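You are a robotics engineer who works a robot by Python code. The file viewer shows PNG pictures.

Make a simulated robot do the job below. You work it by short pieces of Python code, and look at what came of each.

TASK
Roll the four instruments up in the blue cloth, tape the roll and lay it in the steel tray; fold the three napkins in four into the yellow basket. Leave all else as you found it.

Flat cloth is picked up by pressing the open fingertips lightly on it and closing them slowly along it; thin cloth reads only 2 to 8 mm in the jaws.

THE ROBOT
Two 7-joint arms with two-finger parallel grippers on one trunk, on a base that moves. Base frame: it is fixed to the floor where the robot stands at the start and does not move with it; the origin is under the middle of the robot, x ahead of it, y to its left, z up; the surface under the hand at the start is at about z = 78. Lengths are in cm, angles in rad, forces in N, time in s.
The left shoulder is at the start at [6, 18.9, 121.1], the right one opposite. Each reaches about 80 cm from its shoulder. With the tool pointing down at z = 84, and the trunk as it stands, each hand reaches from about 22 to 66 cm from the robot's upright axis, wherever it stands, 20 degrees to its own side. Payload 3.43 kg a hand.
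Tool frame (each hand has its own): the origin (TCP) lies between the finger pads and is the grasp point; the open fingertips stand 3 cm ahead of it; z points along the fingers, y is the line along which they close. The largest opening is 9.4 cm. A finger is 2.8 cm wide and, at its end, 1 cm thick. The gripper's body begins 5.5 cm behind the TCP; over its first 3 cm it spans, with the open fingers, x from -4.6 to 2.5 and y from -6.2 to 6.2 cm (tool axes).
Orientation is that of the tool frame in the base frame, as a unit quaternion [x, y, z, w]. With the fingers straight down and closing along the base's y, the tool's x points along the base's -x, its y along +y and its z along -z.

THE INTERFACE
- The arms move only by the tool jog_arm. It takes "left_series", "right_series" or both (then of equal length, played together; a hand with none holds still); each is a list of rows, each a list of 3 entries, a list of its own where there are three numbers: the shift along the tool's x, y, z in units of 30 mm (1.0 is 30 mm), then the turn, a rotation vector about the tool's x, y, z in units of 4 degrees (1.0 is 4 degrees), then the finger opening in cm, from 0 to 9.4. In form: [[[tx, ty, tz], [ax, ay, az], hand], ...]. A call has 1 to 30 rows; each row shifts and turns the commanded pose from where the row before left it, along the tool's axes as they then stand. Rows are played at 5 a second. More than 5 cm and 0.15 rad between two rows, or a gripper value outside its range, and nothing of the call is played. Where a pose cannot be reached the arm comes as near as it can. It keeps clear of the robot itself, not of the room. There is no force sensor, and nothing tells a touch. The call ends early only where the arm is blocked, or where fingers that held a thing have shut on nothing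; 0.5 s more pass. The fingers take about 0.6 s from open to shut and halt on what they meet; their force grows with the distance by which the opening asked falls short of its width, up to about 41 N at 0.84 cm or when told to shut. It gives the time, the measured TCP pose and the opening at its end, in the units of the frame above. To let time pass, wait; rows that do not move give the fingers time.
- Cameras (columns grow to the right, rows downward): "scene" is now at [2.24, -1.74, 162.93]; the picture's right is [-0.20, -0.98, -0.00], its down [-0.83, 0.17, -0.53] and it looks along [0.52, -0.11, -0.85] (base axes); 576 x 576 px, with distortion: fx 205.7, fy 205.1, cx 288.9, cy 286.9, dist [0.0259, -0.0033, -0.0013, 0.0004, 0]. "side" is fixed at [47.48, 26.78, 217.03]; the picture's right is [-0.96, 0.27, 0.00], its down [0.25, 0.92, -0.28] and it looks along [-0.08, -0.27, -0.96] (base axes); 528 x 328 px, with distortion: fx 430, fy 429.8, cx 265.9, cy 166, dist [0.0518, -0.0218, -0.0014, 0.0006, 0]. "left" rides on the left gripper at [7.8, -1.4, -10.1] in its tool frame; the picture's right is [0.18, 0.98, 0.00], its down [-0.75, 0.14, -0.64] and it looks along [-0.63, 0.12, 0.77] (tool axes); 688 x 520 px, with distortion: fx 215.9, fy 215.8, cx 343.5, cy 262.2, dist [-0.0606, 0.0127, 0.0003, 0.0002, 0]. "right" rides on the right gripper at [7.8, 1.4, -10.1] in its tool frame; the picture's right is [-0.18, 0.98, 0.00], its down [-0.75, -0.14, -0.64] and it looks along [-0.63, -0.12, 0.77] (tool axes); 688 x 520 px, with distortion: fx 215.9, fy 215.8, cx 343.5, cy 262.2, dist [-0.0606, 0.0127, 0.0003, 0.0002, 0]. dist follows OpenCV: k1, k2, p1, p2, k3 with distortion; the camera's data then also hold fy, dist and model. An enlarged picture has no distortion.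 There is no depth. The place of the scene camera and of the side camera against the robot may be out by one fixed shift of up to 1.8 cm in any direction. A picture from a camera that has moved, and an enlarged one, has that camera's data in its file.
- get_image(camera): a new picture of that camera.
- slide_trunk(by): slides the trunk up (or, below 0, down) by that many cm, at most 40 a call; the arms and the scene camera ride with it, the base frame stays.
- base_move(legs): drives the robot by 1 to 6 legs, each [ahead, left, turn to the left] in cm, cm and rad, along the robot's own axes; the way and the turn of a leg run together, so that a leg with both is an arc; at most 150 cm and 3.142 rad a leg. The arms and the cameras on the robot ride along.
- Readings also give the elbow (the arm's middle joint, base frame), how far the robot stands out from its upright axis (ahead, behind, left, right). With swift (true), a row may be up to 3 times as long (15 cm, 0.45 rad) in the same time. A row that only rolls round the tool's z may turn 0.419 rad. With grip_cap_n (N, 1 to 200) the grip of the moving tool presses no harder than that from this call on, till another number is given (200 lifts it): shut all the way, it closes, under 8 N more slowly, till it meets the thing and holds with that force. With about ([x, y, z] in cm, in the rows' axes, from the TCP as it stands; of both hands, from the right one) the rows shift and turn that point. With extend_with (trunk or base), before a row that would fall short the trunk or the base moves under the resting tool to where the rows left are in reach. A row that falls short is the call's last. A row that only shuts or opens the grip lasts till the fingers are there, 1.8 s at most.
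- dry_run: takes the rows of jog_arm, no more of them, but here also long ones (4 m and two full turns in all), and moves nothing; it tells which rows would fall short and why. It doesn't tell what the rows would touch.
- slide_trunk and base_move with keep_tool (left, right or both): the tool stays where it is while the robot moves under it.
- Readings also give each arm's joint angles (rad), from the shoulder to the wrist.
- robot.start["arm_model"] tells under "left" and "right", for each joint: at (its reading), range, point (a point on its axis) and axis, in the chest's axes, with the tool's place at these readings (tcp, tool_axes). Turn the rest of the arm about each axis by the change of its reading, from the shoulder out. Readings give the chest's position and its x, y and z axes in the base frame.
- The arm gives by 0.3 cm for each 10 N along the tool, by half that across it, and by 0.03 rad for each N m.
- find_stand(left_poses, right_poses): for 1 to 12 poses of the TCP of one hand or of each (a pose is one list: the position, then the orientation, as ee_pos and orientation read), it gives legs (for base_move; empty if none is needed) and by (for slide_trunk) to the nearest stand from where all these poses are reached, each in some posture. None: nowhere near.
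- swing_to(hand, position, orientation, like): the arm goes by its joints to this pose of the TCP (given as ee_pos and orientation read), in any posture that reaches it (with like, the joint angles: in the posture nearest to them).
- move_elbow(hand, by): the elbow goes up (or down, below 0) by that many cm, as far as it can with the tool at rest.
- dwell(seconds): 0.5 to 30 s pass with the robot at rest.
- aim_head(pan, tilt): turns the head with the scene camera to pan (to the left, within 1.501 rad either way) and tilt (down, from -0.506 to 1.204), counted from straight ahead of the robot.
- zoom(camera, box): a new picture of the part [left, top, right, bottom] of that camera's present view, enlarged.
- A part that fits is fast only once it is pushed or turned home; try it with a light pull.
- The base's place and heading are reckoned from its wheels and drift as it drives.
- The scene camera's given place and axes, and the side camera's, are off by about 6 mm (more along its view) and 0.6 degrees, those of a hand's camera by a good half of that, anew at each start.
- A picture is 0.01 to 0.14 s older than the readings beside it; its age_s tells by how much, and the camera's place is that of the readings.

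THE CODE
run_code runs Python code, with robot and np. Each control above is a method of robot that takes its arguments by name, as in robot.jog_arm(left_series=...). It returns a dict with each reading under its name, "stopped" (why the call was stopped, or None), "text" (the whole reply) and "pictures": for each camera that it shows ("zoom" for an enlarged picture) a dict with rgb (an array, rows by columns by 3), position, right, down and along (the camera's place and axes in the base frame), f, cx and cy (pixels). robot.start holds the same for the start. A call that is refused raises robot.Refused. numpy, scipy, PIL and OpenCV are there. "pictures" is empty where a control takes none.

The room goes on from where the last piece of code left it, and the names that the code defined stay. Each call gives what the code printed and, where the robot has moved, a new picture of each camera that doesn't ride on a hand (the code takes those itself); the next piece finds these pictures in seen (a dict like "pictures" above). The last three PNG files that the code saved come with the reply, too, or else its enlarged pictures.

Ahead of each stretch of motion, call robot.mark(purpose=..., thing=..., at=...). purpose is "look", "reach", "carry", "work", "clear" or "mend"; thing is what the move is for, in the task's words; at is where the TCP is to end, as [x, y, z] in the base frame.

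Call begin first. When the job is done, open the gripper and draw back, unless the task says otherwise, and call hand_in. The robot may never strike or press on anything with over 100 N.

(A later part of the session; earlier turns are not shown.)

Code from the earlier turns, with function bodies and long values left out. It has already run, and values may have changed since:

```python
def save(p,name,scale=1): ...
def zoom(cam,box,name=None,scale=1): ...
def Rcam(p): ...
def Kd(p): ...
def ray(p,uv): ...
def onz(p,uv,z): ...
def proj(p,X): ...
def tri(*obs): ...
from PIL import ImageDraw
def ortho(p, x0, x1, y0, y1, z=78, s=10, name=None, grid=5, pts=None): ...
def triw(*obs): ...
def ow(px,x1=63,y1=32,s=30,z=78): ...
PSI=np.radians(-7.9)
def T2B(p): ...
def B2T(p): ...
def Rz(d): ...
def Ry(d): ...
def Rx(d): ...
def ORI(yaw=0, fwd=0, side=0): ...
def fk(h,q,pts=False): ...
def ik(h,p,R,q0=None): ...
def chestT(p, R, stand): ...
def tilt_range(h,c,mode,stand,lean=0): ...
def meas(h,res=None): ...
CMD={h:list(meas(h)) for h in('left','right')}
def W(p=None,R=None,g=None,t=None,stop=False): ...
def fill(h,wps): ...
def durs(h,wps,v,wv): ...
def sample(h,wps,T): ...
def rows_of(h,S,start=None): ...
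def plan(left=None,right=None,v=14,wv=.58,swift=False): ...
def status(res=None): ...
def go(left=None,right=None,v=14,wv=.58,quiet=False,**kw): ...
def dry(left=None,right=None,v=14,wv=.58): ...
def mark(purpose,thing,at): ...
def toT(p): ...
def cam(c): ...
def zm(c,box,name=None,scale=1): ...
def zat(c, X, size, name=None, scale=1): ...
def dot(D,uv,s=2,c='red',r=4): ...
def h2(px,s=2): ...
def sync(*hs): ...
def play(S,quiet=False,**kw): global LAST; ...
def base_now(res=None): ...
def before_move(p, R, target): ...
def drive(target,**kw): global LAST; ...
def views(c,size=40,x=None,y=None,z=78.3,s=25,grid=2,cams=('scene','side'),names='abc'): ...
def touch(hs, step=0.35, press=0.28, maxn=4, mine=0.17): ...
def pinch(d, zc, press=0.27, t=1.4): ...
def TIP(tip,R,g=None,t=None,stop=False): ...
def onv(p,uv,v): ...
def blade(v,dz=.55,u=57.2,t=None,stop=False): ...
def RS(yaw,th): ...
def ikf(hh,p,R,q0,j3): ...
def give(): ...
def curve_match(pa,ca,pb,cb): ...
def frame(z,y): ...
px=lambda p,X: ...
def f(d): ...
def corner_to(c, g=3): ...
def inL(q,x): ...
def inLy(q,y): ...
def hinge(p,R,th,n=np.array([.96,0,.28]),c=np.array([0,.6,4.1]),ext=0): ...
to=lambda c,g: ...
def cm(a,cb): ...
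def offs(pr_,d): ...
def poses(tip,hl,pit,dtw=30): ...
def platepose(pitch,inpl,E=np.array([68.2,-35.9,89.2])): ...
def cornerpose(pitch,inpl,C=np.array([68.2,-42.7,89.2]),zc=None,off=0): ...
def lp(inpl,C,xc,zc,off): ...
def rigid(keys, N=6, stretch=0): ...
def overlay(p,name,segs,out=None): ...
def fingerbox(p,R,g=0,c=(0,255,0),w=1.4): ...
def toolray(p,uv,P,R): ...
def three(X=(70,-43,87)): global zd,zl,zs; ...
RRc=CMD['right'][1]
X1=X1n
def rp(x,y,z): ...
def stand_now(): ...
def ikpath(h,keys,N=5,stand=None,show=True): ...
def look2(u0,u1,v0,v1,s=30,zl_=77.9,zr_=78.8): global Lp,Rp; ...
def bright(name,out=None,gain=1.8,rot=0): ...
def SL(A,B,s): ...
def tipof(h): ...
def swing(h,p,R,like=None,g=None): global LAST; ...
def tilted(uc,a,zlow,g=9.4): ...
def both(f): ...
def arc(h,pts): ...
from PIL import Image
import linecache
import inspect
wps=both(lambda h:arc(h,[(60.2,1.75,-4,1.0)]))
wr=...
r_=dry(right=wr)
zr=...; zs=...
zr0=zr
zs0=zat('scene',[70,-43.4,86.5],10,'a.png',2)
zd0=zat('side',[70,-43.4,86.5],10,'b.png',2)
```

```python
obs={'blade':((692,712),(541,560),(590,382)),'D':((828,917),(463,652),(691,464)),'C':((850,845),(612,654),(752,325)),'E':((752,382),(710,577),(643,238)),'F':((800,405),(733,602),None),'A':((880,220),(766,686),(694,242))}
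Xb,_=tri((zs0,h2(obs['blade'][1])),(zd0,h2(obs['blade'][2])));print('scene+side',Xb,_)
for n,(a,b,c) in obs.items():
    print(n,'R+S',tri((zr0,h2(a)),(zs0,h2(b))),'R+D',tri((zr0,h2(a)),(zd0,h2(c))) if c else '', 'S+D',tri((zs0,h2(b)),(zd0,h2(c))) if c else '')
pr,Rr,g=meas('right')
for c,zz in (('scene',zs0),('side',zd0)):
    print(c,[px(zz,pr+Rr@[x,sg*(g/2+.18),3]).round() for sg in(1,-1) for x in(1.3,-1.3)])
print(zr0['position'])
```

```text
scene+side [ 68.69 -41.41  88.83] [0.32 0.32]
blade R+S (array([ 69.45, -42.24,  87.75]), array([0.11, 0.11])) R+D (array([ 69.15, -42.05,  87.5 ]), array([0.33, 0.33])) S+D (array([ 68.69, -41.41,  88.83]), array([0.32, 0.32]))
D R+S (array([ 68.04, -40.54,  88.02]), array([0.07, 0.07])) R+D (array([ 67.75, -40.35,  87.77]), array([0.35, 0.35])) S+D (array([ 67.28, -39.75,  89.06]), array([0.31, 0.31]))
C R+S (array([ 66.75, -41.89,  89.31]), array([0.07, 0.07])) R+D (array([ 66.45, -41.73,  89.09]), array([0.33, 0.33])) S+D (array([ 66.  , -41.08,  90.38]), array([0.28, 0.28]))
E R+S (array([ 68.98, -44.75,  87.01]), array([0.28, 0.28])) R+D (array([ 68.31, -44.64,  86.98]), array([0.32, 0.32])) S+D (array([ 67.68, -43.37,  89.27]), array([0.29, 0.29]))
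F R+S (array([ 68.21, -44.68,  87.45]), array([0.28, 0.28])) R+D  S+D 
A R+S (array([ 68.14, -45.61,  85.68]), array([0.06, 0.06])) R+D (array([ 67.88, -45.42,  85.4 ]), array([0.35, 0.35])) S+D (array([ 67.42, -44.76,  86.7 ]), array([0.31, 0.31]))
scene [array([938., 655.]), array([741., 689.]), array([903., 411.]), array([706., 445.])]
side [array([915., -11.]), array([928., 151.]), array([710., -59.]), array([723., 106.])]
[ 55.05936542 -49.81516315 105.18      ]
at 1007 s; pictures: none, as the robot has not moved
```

```python
oS=np.array([37,-20]);oD=np.array([60,-8])
PT={}
for n,(a,b,c) in obs.items():
    ob=[(zr0,h2(a)),(zs0,h2(np.array(b)-oS))]+([(zd0,h2(np.array(c)-oD))] if c else [])
    PT[n],res=tri(*ob);print(n,PT[n],res,'in RRc',(RRc.T@(PT[n]-X1)).round(2))
print(PT['A']-PT['C'],np.linalg.norm(PT['A']-PT['C']),np.linalg.norm(PT['D']-PT['C']))
```

```text
blade [ 69.81 -41.99  87.12] [0.01 0.04 0.03] in RRc [-1.49  0.35  0.46]
D [ 68.35 -40.26  87.44] [0.03 0.07 0.04] in RRc [-3.49  1.44  0.66]
C [ 67.06 -41.64  88.74] [0.02 0.07 0.06] in RRc [-3.6   1.58 -1.63]
E [ 69.13 -44.55  86.56] [0.14 0.26 0.14] in RRc [ 0.53  1.05 -1.21]
F [ 68.61 -44.48  86.7 ] [0.17 0.17] in RRc [ 0.22  1.39 -1.5 ]
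A [ 68.57 -45.44  84.86] [0.03 0.06 0.03] in RRc [ 1.94  2.47 -1.08]
[ 1.51 -3.8  -3.88] 5.636887439003898 2.2931419493786205
at 1007 s; pictures: none, as the robot has not moved
```

```python
def onplane(p,uv,P0,n):
    r=ray(p,uv)[0];o=p['position'];return o+r*((P0-o)@n)/(r@n)
for q in [(745,420),(715,540),(725,640),(745,700)]:
    print(q,(RRc.T@(onplane(zr0,h2(q),X1-1.4*RRc[:,2],RRc[:,2])-X1)).round(2))
err=np.zeros(3)
pre=rp(.8,-.55,5.9)
wr=[W(rp(.8,-.55,9.5),SL(CMD['right'][1],RRc,.85),2.7,t=1.4),W(pre,RRc,2.7,t=1.0)]
mark('reach','tape',rp(.8,-.5,3.55))
r_=dry(right=wr)
if 'every row' in r_['text']:
    go(right=wr)
    zr=zm('right',[300,160,400,260],'a.png',2);zd=zat('side',[69,-43.4,87.5],10,'b.png',2);zs=zat('scene',[69,-43.4,87.5],10,'c.png',1.5)
```

```text
(745, 420) [ 0.2   1.08 -1.4 ]
(715, 540) [-0.79  0.71 -1.4 ]
(725, 640) [-1.65  0.71 -1.4 ]
(745, 700) [-2.19  0.82 -1.4 ]
12 rows; every row is in reach
l p [60.38  4.53 82.59] err [-0.03 -0.07  0.07] aerr 0.004 g 0.63 q [-0.25  0.77  0.89  1.11  0.04  0.44 -1.35] elb [ 49.   8. 127.]
r p [ 66.72 -46.49  90.24] err [-0.    0.11 -0.07] aerr 0.006 g 2.71 q [ 0.83  1.31  0.14  1.12 -2.06 -1.15 -0.21] elb [ 44. -47. 123.]
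t 1009.6 stopped None base [16.59, -6.47, -0.137] chest [16.62, -6.89, 120.53]
at 1010 s; pictures: scene, side, a.png, b.png, c.png
```

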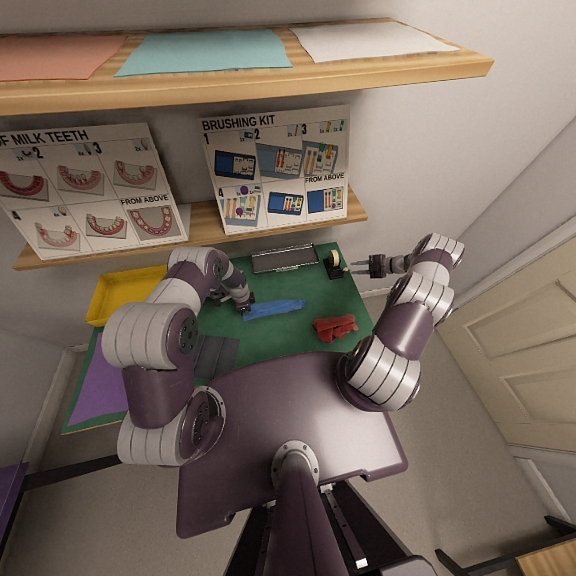

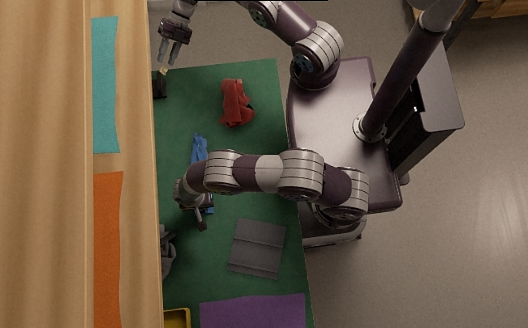

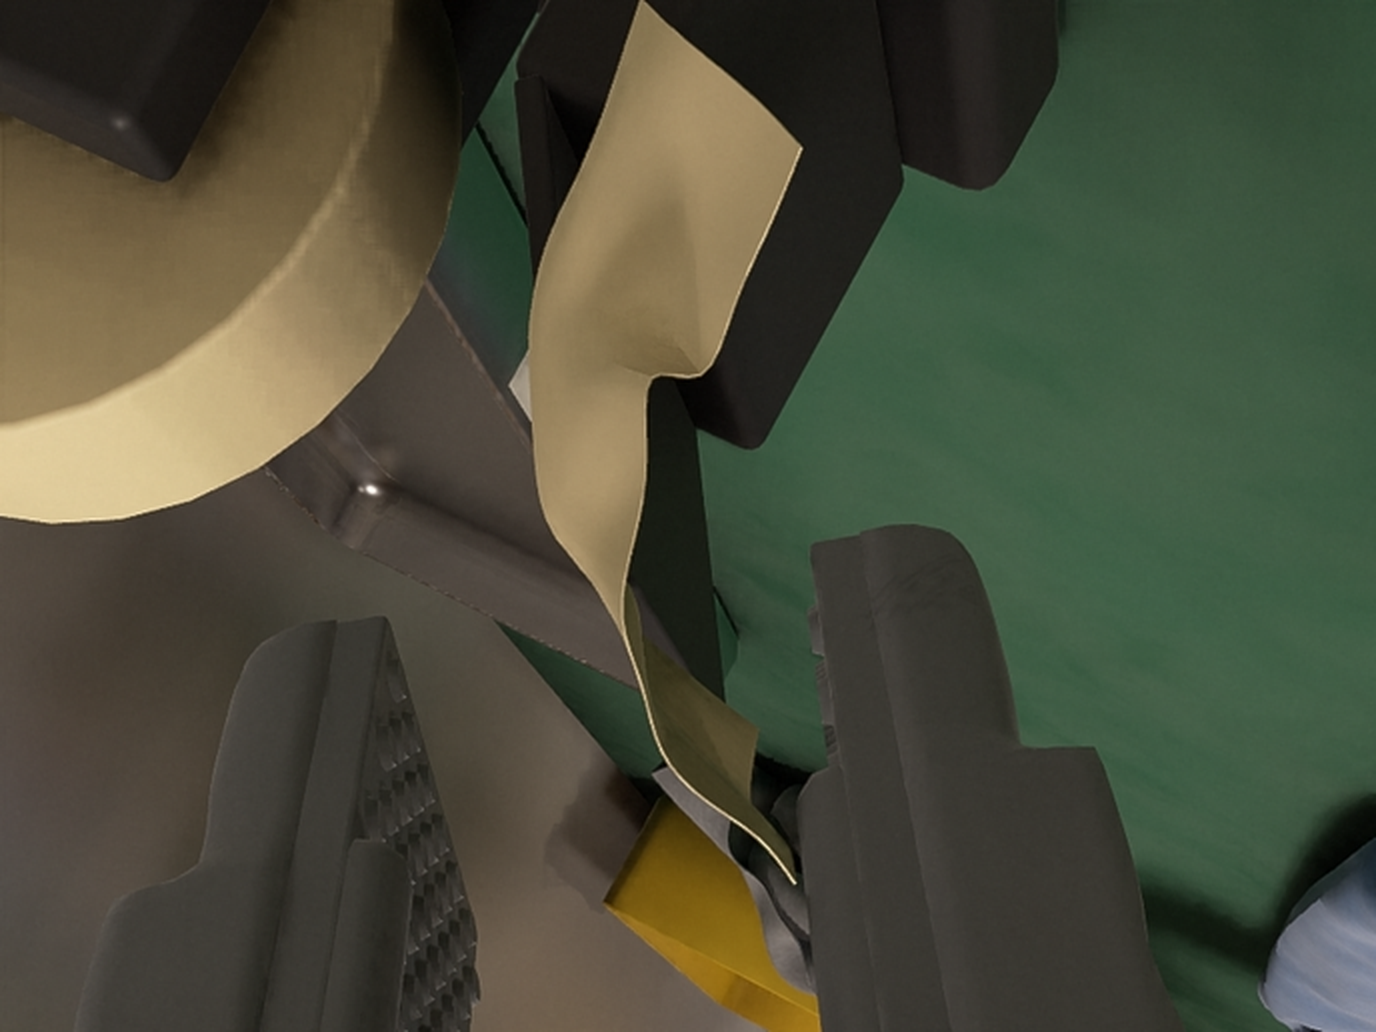

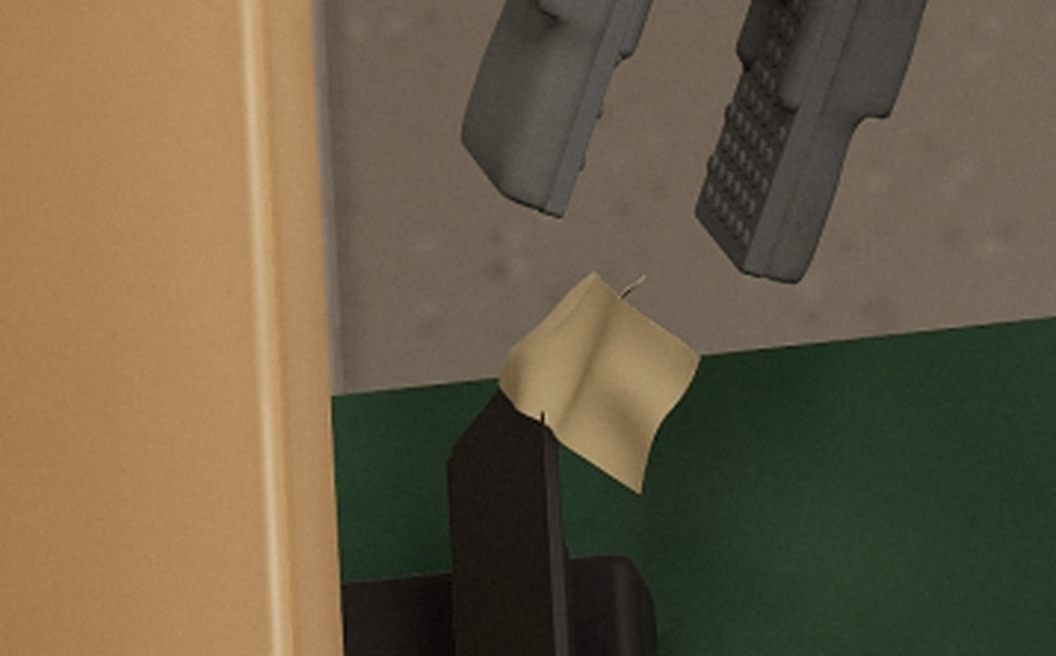

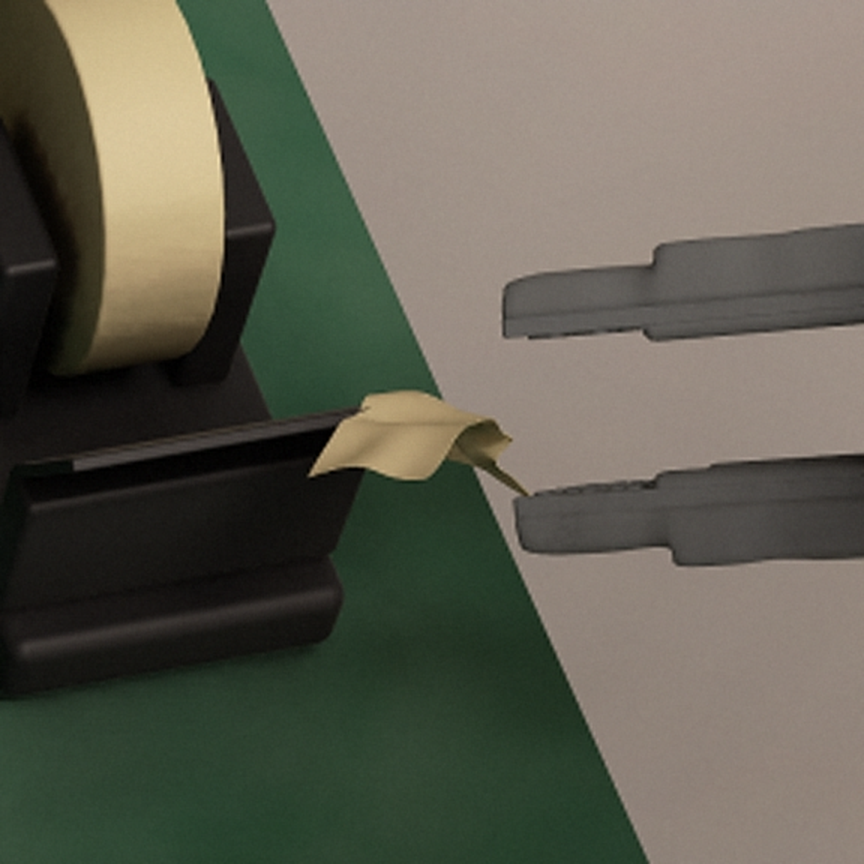

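```python
pr,Rr,g=meas('right')
for c,zz,s in (('scene',zs,1.5),('side',zd,2),('right',zr,2)):
    print(c,[(px(zz,pr+Rr@[x,sg*(g/2+.18),3])*s/2).round() for sg in(1,-1) for x in(1.3,-1.3)])
o2={'A':((800,148),(530,496),(643,275)),'E':((652,378),(497,423),(594,272)),'F':((715,365),(513,440),None),'C':((795,883),(420,479),(702,356)),'D':((757,728),(309,477),(641,493))}
for n,(a,b,c) in o2.items():
    X,res=tri((zr,h2(a)),(zr0,h2(obs[n][0])));print(n,'RR',(Rr.T@(X-pr)).round(2),res,'old',(Rr.T@(PT[n]-pr)).round(2),'scene pred',(px(zs,X)*.75).round(),b)
```

```text
scene [array([558., 499.]), array([494., 510.]), array([548., 333.]), array([483., 341.])]
side [array([631., 214.]), array([678., 273.]), array([443., 157.]), array([487., 217.])]
right [array([824., 513.]), array([869., 842.]), array([362., 592.]), array([453., 906.])]
A RR [2.95 1.78 4.96] [0.06 0.06] old [2.8  1.85 4.71] scene pred [501. 511.] (530, 496)
E RR [1.61 0.53 4.85] [0.05 0.05] old [1.38 0.45 4.58] scene pred [470. 450.] (497, 423)
F RR [1.51 0.96 5.14] [0.03 0.03] old [1.07 0.78 4.29] scene pred [454. 474.] (513, 440)
C RR [-2.64  0.96  4.49] [0.05 0.05] old [-2.75  1.    4.17] scene pred [381. 488.] (420, 479)
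D RR [-2.54  0.78  6.78] [0.06 0.06] old [-2.63  0.86  6.45] scene pred [269. 485.] (309, 477)
at 1010 s; pictures: none, as the robot has not moved
```

```python
go(right=[W(CMD['right'][0]+RRc@[.1,.05,2.5],t=1.2)])
zr=zm('right',[300,170,400,270],'a.png',1.5);zd=zat('side',[69,-43.4,87.5],10,'b.png',1.5);zs=zat('scene',[69,-43.4,87.5],8,'c.png',1.5)
```

```text
l p [60.38  4.54 82.58] err [-0.03 -0.06  0.06] aerr 0.004 g 0.63 q [-0.25  0.77  0.89  1.11  0.04  0.44 -1.35] elb [ 49.   8. 127.]
r p [ 68.03 -44.95  88.71] err [ 0.07  0.11 -0.07] aerr 0.006 g 2.71 q [ 0.79  1.35  0.14  1.09 -2.03 -1.12 -0.21] elb [ 45. -46. 122.]
t 1011.1 stopped None base [16.59, -6.47, -0.137] chest [16.63, -6.87, 120.53]
at 1011 s; pictures: scene, side, a.png, b.png, c.png
```

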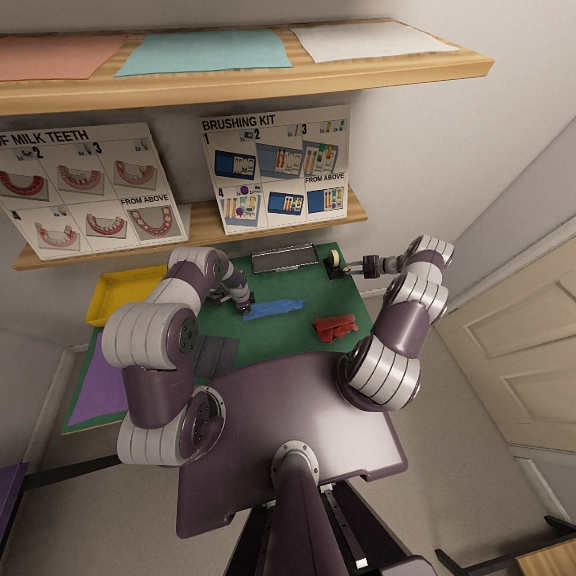

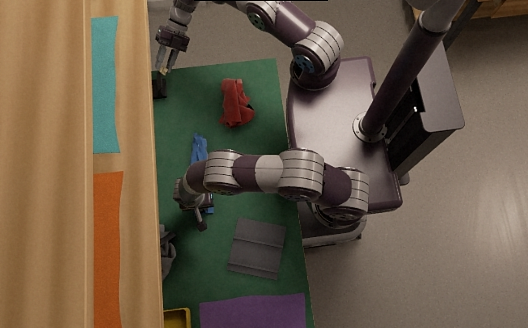

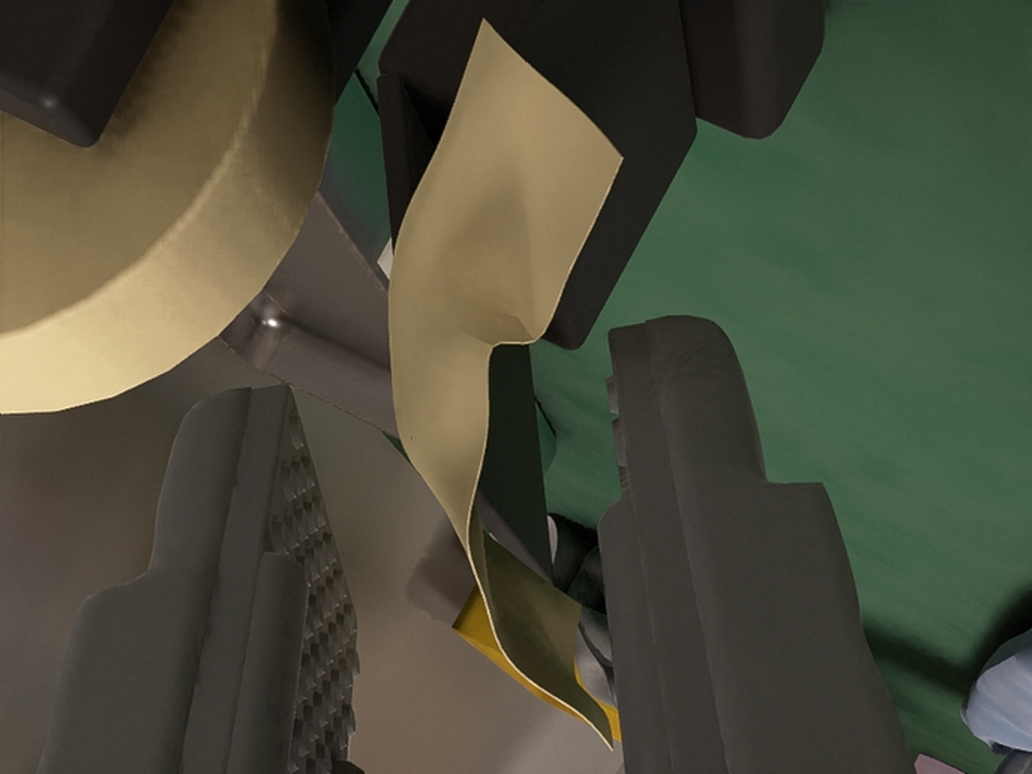

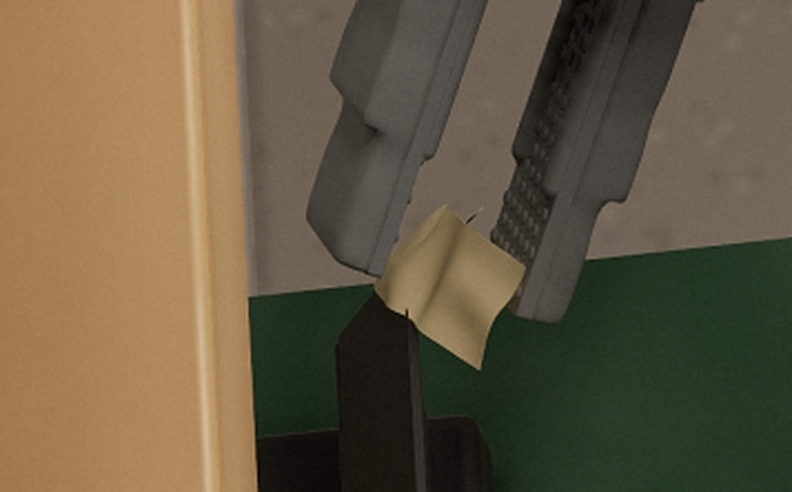

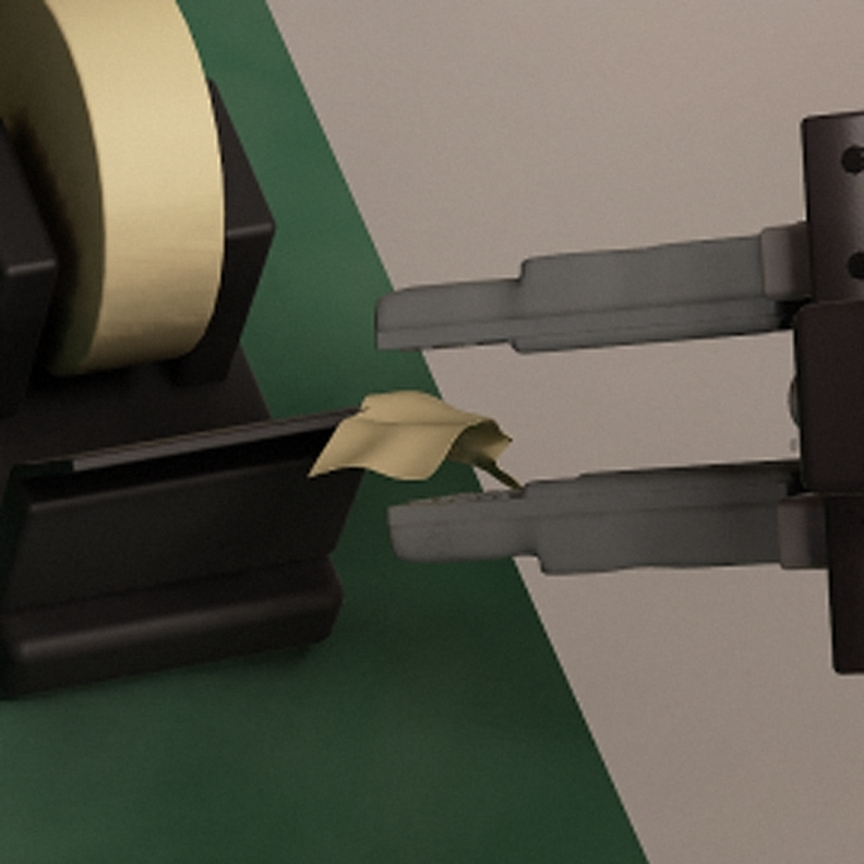

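```python
mark('work','tape',CMD['right'][0]+RRc@[0,-1.8,-1.5])
go(right=[W(g=0,t=1.2),W(t=.4)],quiet=True)
zr=zm('right',[300,170,400,270],'a.png',1.0)
p0=CMD['right'][0].copy()
go(right=[W(p0+RRc@[0,-.9,-.15],t=1.0),W(p0+RRc@[0,-1.8,-.9],t=1.0)])
zr=zm('right',[300,170,400,270],'b.png',1.5);zs=zat('scene',[69,-43.4,87.5],8,'c.png',1.5)
```

```text
l p [60.39  4.53 82.59] err [-0.02 -0.07  0.07] aerr 0.004 g 0.63 q [-0.25  0.77  0.89  1.11  0.04  0.44 -1.35] elb [ 49.   8. 127.]
r p [ 68.98 -45.69  90.36] err [ 0.04  0.07 -0.03] aerr 0.003 g 0.17 q [ 0.79  1.35  0.12  1.06 -2.05 -1.15 -0.16] elb [ 46. -46. 122.]
t 1020.5 stopped None base [16.59, -6.47, -0.137] chest [16.63, -6.88, 120.53]
at 1021 s; pictures: scene, side, a.png, b.png, c.png
```

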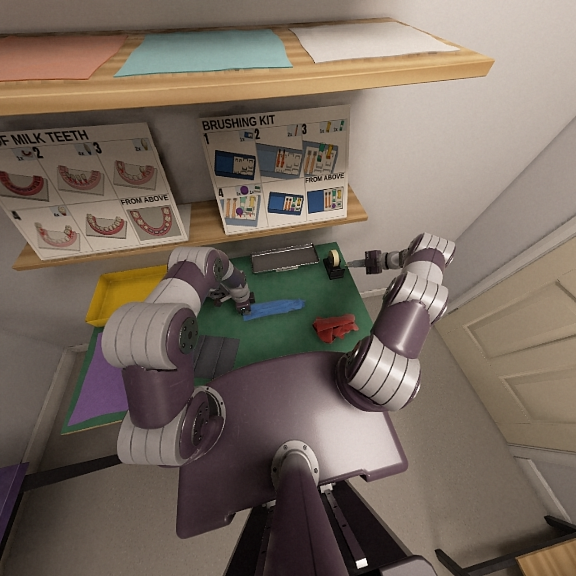

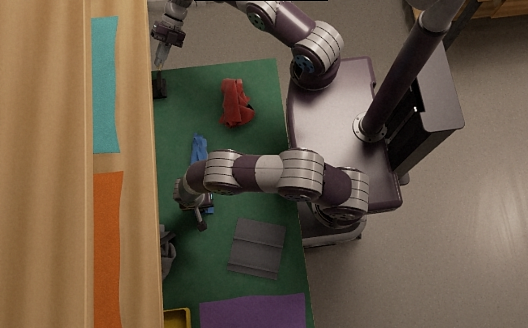

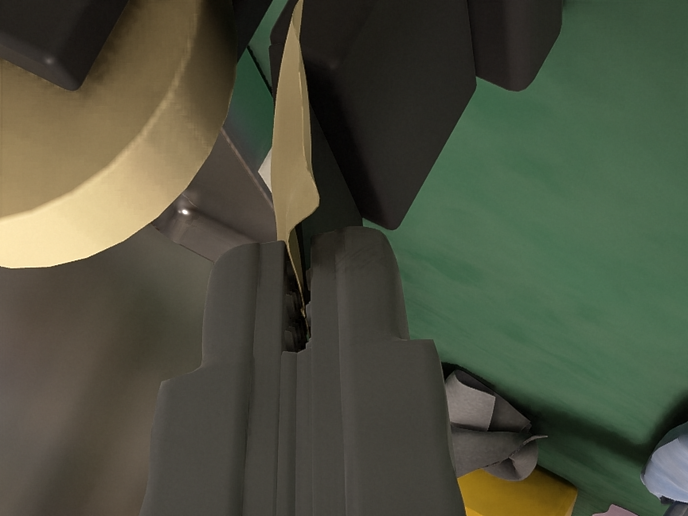

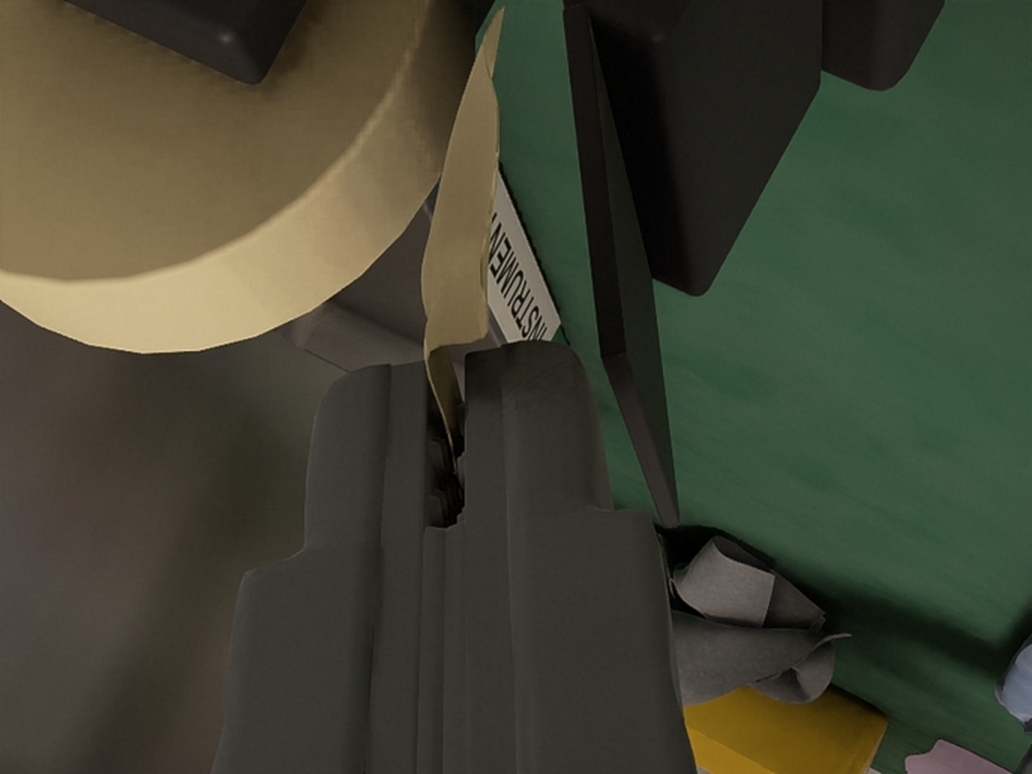

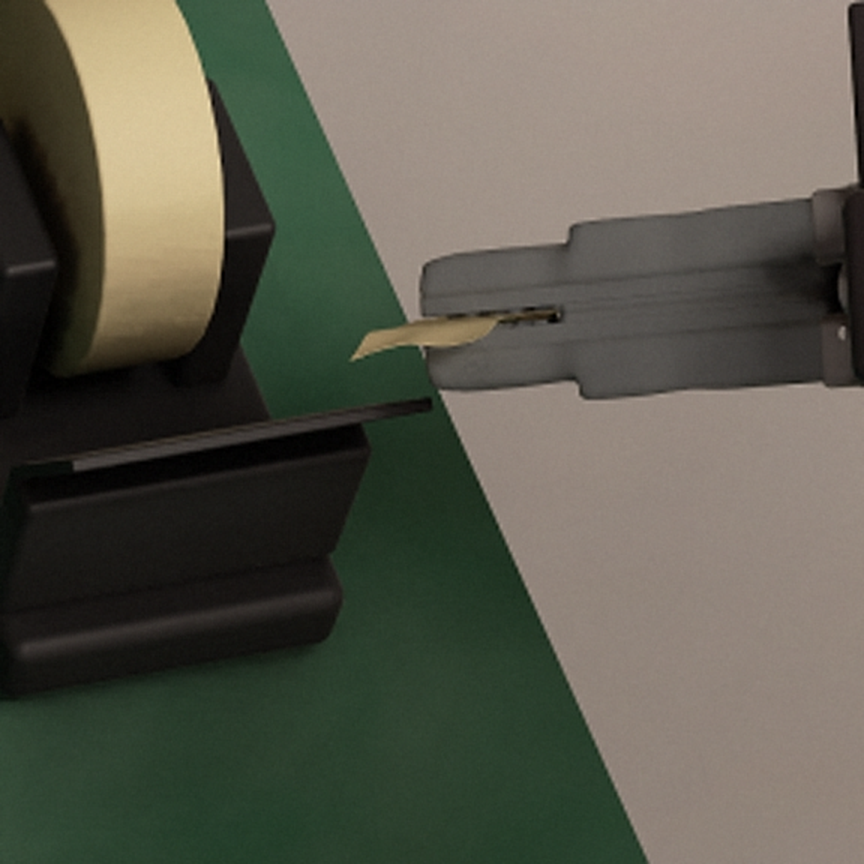

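```python
def RT(th,yaw=0):
    t=np.radians(th);return Rz(yaw)@frame(np.array([0,np.sin(t),-np.cos(t)]),np.array([0,-np.cos(t),-np.sin(t)]))
print(RT(52).round(2))
R1=RT(52)
tipA=np.array([60.6,-8,85.5])
ks=[(CMD['right'][0]+[-1.5,-.5,4],RRc),([63,-36,96],SL(RRc,R1,.35)),([60.6,-22,92],SL(RRc,R1,.8)),(tipA-3*R1[:,2],R1),(tipA-[0,0,4]-3*R1[:,2],R1)]
ikpath('right',ks,2)
wr=[W(p,R) for p,R in ks]
r_=dry(right=wr)
```

```text
[[ 1.    0.    0.  ]
 [ 0.   -0.62  0.79]
 [ 0.   -0.79 -0.62]]
Traceback (most recent call last):
  File "code251", line 6, in ikpath
    stand=stand or stand_now();q=np.array(LAST[h+'_joint angles']);p0,R0=CMD[h][0],CMD[h][1]
                   ~~~~~~~~~^^
  File "code251", line 4, in stand_now
    u,v,h=base_now();return (u,v,np.degrees(h),LAST['chest position'][2])
          ~~~~~~~~^^
  File "code26", line 4, in base_now
    b=(res or LAST)['robot x, y, heading'];p=B2T([b[0],b[1],0]);return p[0],p[1],b[2]-PSI
                                             ~~~^^^^^^^^^^^^^^^
  File "code10", line 6, in B2T
    def B2T(p): return np.array(p,float)@RT
                       ~~~~~~~~~~~~~~~~~^~~
ValueError: matmul: Input operand 1 does not have enough dimensions (has 0, gufunc core with signature (n?,k),(k,m?)->(n?,m?) requires 1)
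at 1021 s; pictures: none, as the robot has not moved
```

```python
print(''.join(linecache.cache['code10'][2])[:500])
RTAPE=RT
RT=Rz(np.degrees(PSI))
print(RT,PSI,base_now(),meas('right')[0],CMD['right'][0])
```

```text
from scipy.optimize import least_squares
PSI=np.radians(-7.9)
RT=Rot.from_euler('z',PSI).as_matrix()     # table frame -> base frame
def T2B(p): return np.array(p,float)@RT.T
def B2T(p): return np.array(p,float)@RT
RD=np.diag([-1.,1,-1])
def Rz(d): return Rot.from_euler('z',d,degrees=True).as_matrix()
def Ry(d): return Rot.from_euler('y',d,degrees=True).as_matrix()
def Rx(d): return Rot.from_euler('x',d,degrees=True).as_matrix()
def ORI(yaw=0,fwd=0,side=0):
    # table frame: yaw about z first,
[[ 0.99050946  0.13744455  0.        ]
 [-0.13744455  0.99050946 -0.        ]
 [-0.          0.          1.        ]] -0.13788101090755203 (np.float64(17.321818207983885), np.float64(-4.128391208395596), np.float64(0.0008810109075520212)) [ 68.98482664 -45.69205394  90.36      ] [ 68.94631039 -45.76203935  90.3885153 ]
at 1021 s; pictures: none, as the robot has not moved
```

```python
ikpath('right',ks,2)
wr=[W(p,R) for p,R in ks]
r_=dry(right=wr)
zs=zat('scene',[60,-6,80],32);ortho(zs,52,70,-23,11,z=80.3,s=32,name='b.png',grid=2)
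```

```text
r [ 68.2 -46.   92.4] [ 0.81  1.3   0.12  1.1  -2.07 -1.16 -0.15] 0.0
r [ 67.4 -46.3  94.4] [ 0.82  1.23  0.12  1.16 -2.08 -1.17 -0.15] 0.0
r [ 65.2 -41.1  95.2] [ 0.78  1.1   0.21  1.32 -2.07 -1.16 -0.42] 0.0
r [ 63. -36.  96.] [ 0.72  0.99  0.28  1.46 -2.08 -1.15 -0.66] 0.0
r [ 61.8 -29.   94. ] [ 0.58  0.96  0.36  1.51 -2.05 -1.09 -0.93] 0.0
r [ 60.6 -22.   92. ] [ 0.42  0.95  0.43  1.54 -2.   -1.03 -1.17] 0.0
r [ 60.6 -16.2  89.7] [ 0.26  0.98  0.47  1.51 -1.89 -0.98 -1.28] 0.0
r [ 60.6 -10.4  87.3] [ 0.1   1.03  0.49  1.45 -1.79 -0.93 -1.36] 0.0
r [ 60.6 -10.4  85.3] [ 0.1   1.1   0.49  1.4  -1.78 -0.93 -1.38] 0.0
r [ 60.6 -10.4  83.3] [ 0.1   1.17  0.48  1.35 -1.78 -0.93 -1.39] 0.0
20 rows; every row is in reach
at 1021 s; pictures: scene, side, b.png
```

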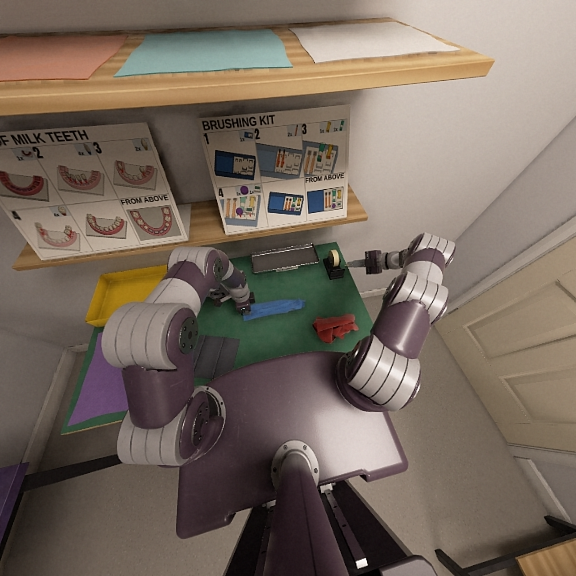

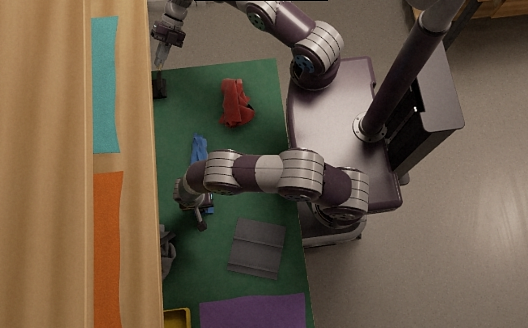

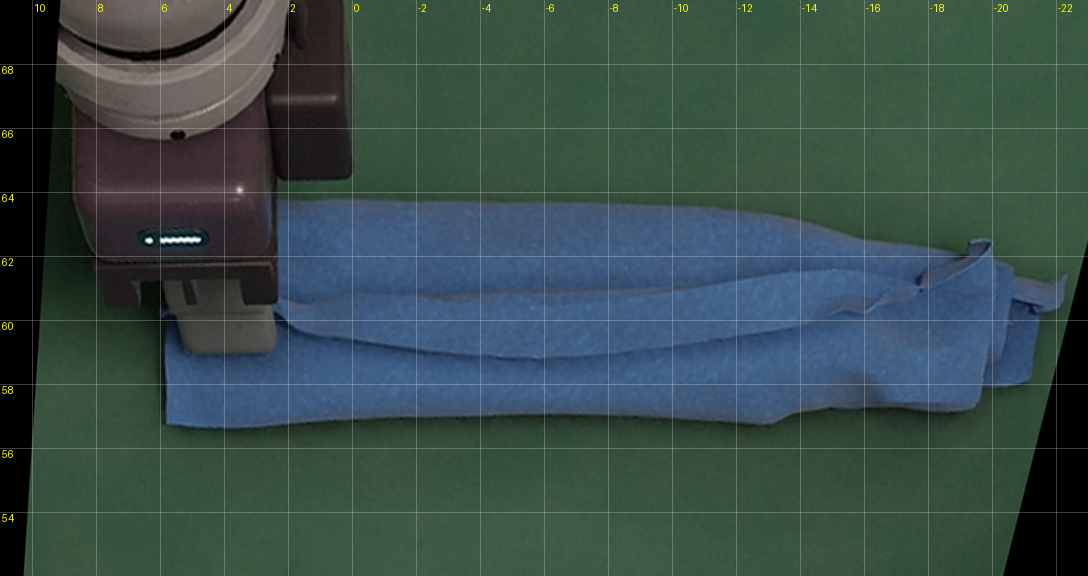

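```python
tipA=np.array([60.7,-7.3,84.3])
wr=[W(ks[0][0],RRc,t=.6),W(ks[1][0],ks[1][1],t=1.0),W(ks[2][0],ks[2][1],t=1.0),TIP(tipA,R1,t=1.4)]
mark('carry','tape',tipA-3*R1[:,2])
r_=dry(right=wr)
if 'every row' in r_['text']:
    go(right=wr)
    zr=zm('right',[280,150,420,290],'a.png',1.5);zs=zat('scene',[60.5,-7,82],12,'b.png',1.5);zd=zat('side',[60.5,-7,82],12,'c.png',2)
```

```text
20 rows; every row is in reach
l p [60.38  4.59 82.58] err [-0.03 -0.01  0.06] aerr 0.004 g 0.63 q [-0.25  0.77  0.89  1.11  0.04  0.44 -1.35] elb [ 49.   8. 127.]
r p [60.73 -9.58 86.15] err [0.03 0.08 0.  ] aerr 0.005 g 0.17 q [ 0.07  1.05  0.52  1.41 -1.76 -0.93 -1.37] elb [ 53. -25. 125.]
t 1025.6 stopped None base [16.59, -6.47, -0.137] chest [16.69, -6.73, 120.52]
at 1026 s; pictures: scene, side, a.png, b.png, c.png
```

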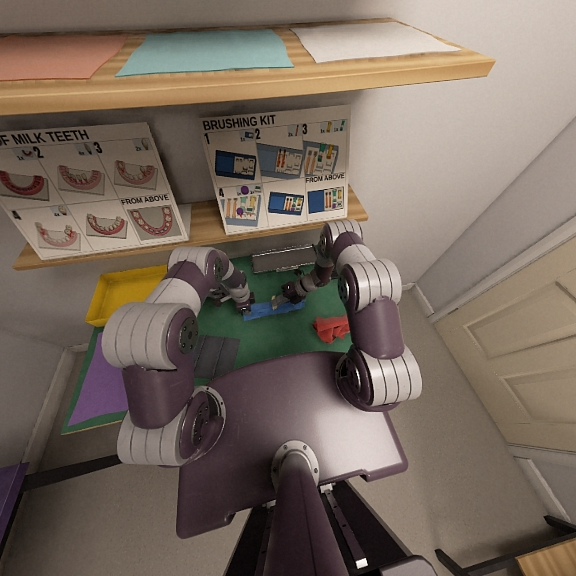

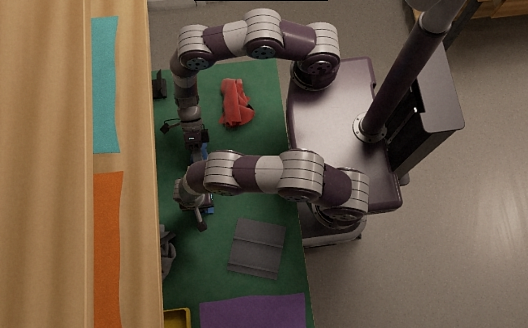

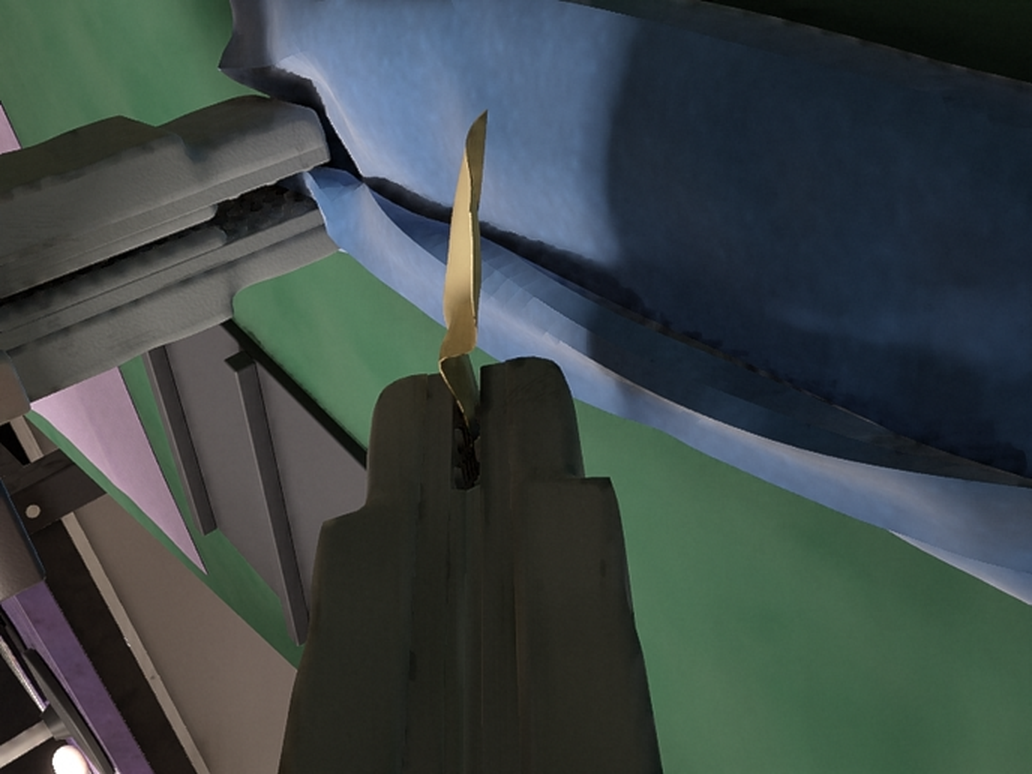

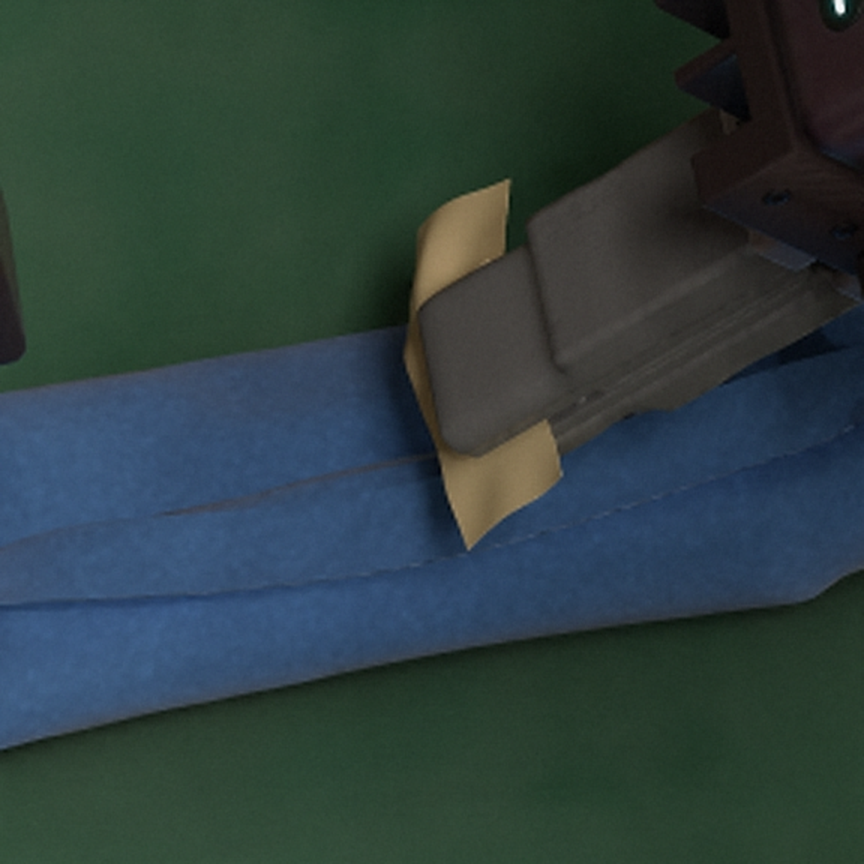

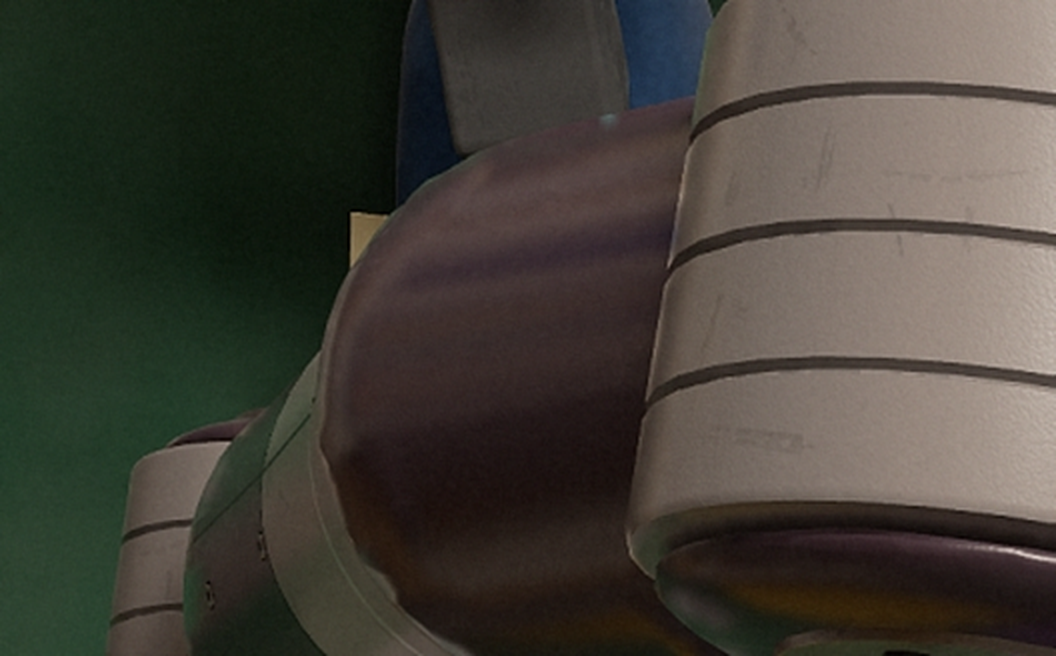

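```python
pr,Rr,g=meas('right')
print('finger pred scene',[(px(zs,pr+Rr@[x,-1.2,3])*.75).round() for x in(1.3,-1.3)],[(px(zs,pr+Rr@[x,0,3])*.75).round() for x in(1.3,-1.3)])
zs2=zat('scene',[60.5,-7,82],12);I=Image.fromarray(zr['rgb']).resize((1376,1040),Image.BICUBIC);I=I.point(lambda x:min(255,int(x*1.8)))
Dr=ImageDraw.Draw(I)
oS2=None
for n,q,c in [('fold',(400,460),'red'),('fold2',(230,500),'red'),('edge',(400,568),'yellow'),('edge2',(650,500),'yellow'),('far',(300,342),'cyan')]:
    for z in (80,80.5,81,81.5,82):
        X=onz(zs,h2(np.array(q)-(25,-15),1.5),z).ravel();P=px(zr,X);Dr.ellipse([P[0]-3,P[1]-3,P[0]+3,P[1]+3],fill=c);Dr.text((P[0]+5,P[1]-5),f'{z}',fill=c)
        if z==81:print(n,X.round(2))
I.save('a.png')
```

```text
finger pred scene [array([375., 276.]), array([398., 407.])] [array([420., 295.]), array([444., 424.])]
fold [60.38 -5.89 81.  ]
fold2 [60.22 -2.79 81.  ]
edge [58.29 -5.56 81.  ]
edge2 [ 58.7  -10.13  81.  ]
far [63.11 -4.47 81.  ]
at 1026 s; pictures: a.png
```

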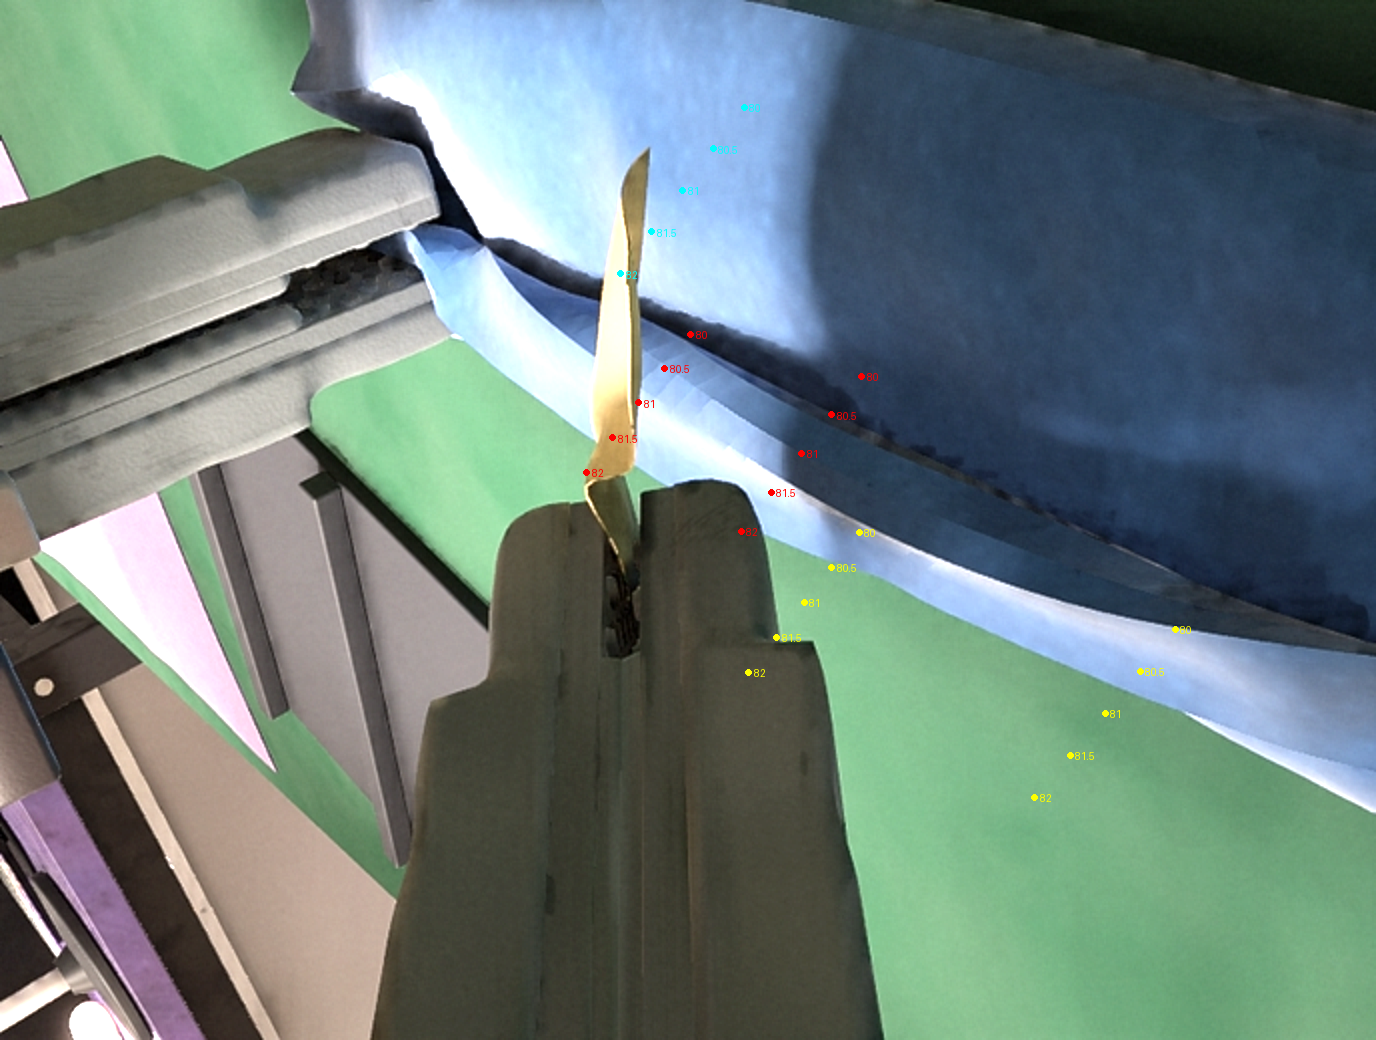

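```python
R1=RTAPE(57)
mark('work','tape',np.array([60.7,-7.3,81.8])-3*R1[:,2])
go(right=[TIP([60.7,-7.3,82.9],R1,t=.8),TIP([60.7,-7.3,81.75],R1,t=1.0)])
zr=zm('right',[280,150,420,290],'a.png',1.5);bright('a.png',gain=1.7);zs=zat('scene',[60.5,-7,81],12,'b.png',1.5)
```

```text
l p [60.38  4.59 82.58] err [-0.03 -0.01  0.06] aerr 0.004 g 0.63 q [-0.25  0.77  0.89  1.11  0.04  0.44 -1.35] elb [ 49.   8. 127.]
r p [60.74 -9.71 83.43] err [0.04 0.1  0.05] aerr 0.004 g 0.17 q [ 0.1   1.19  0.51  1.29 -1.76 -1.02 -1.4 ] elb [ 53. -26. 121.]
t 1027.7 stopped None base [16.59, -6.47, -0.137] chest [16.69, -6.73, 120.52]
at 1028 s; pictures: scene, side, a.png, b.png
```

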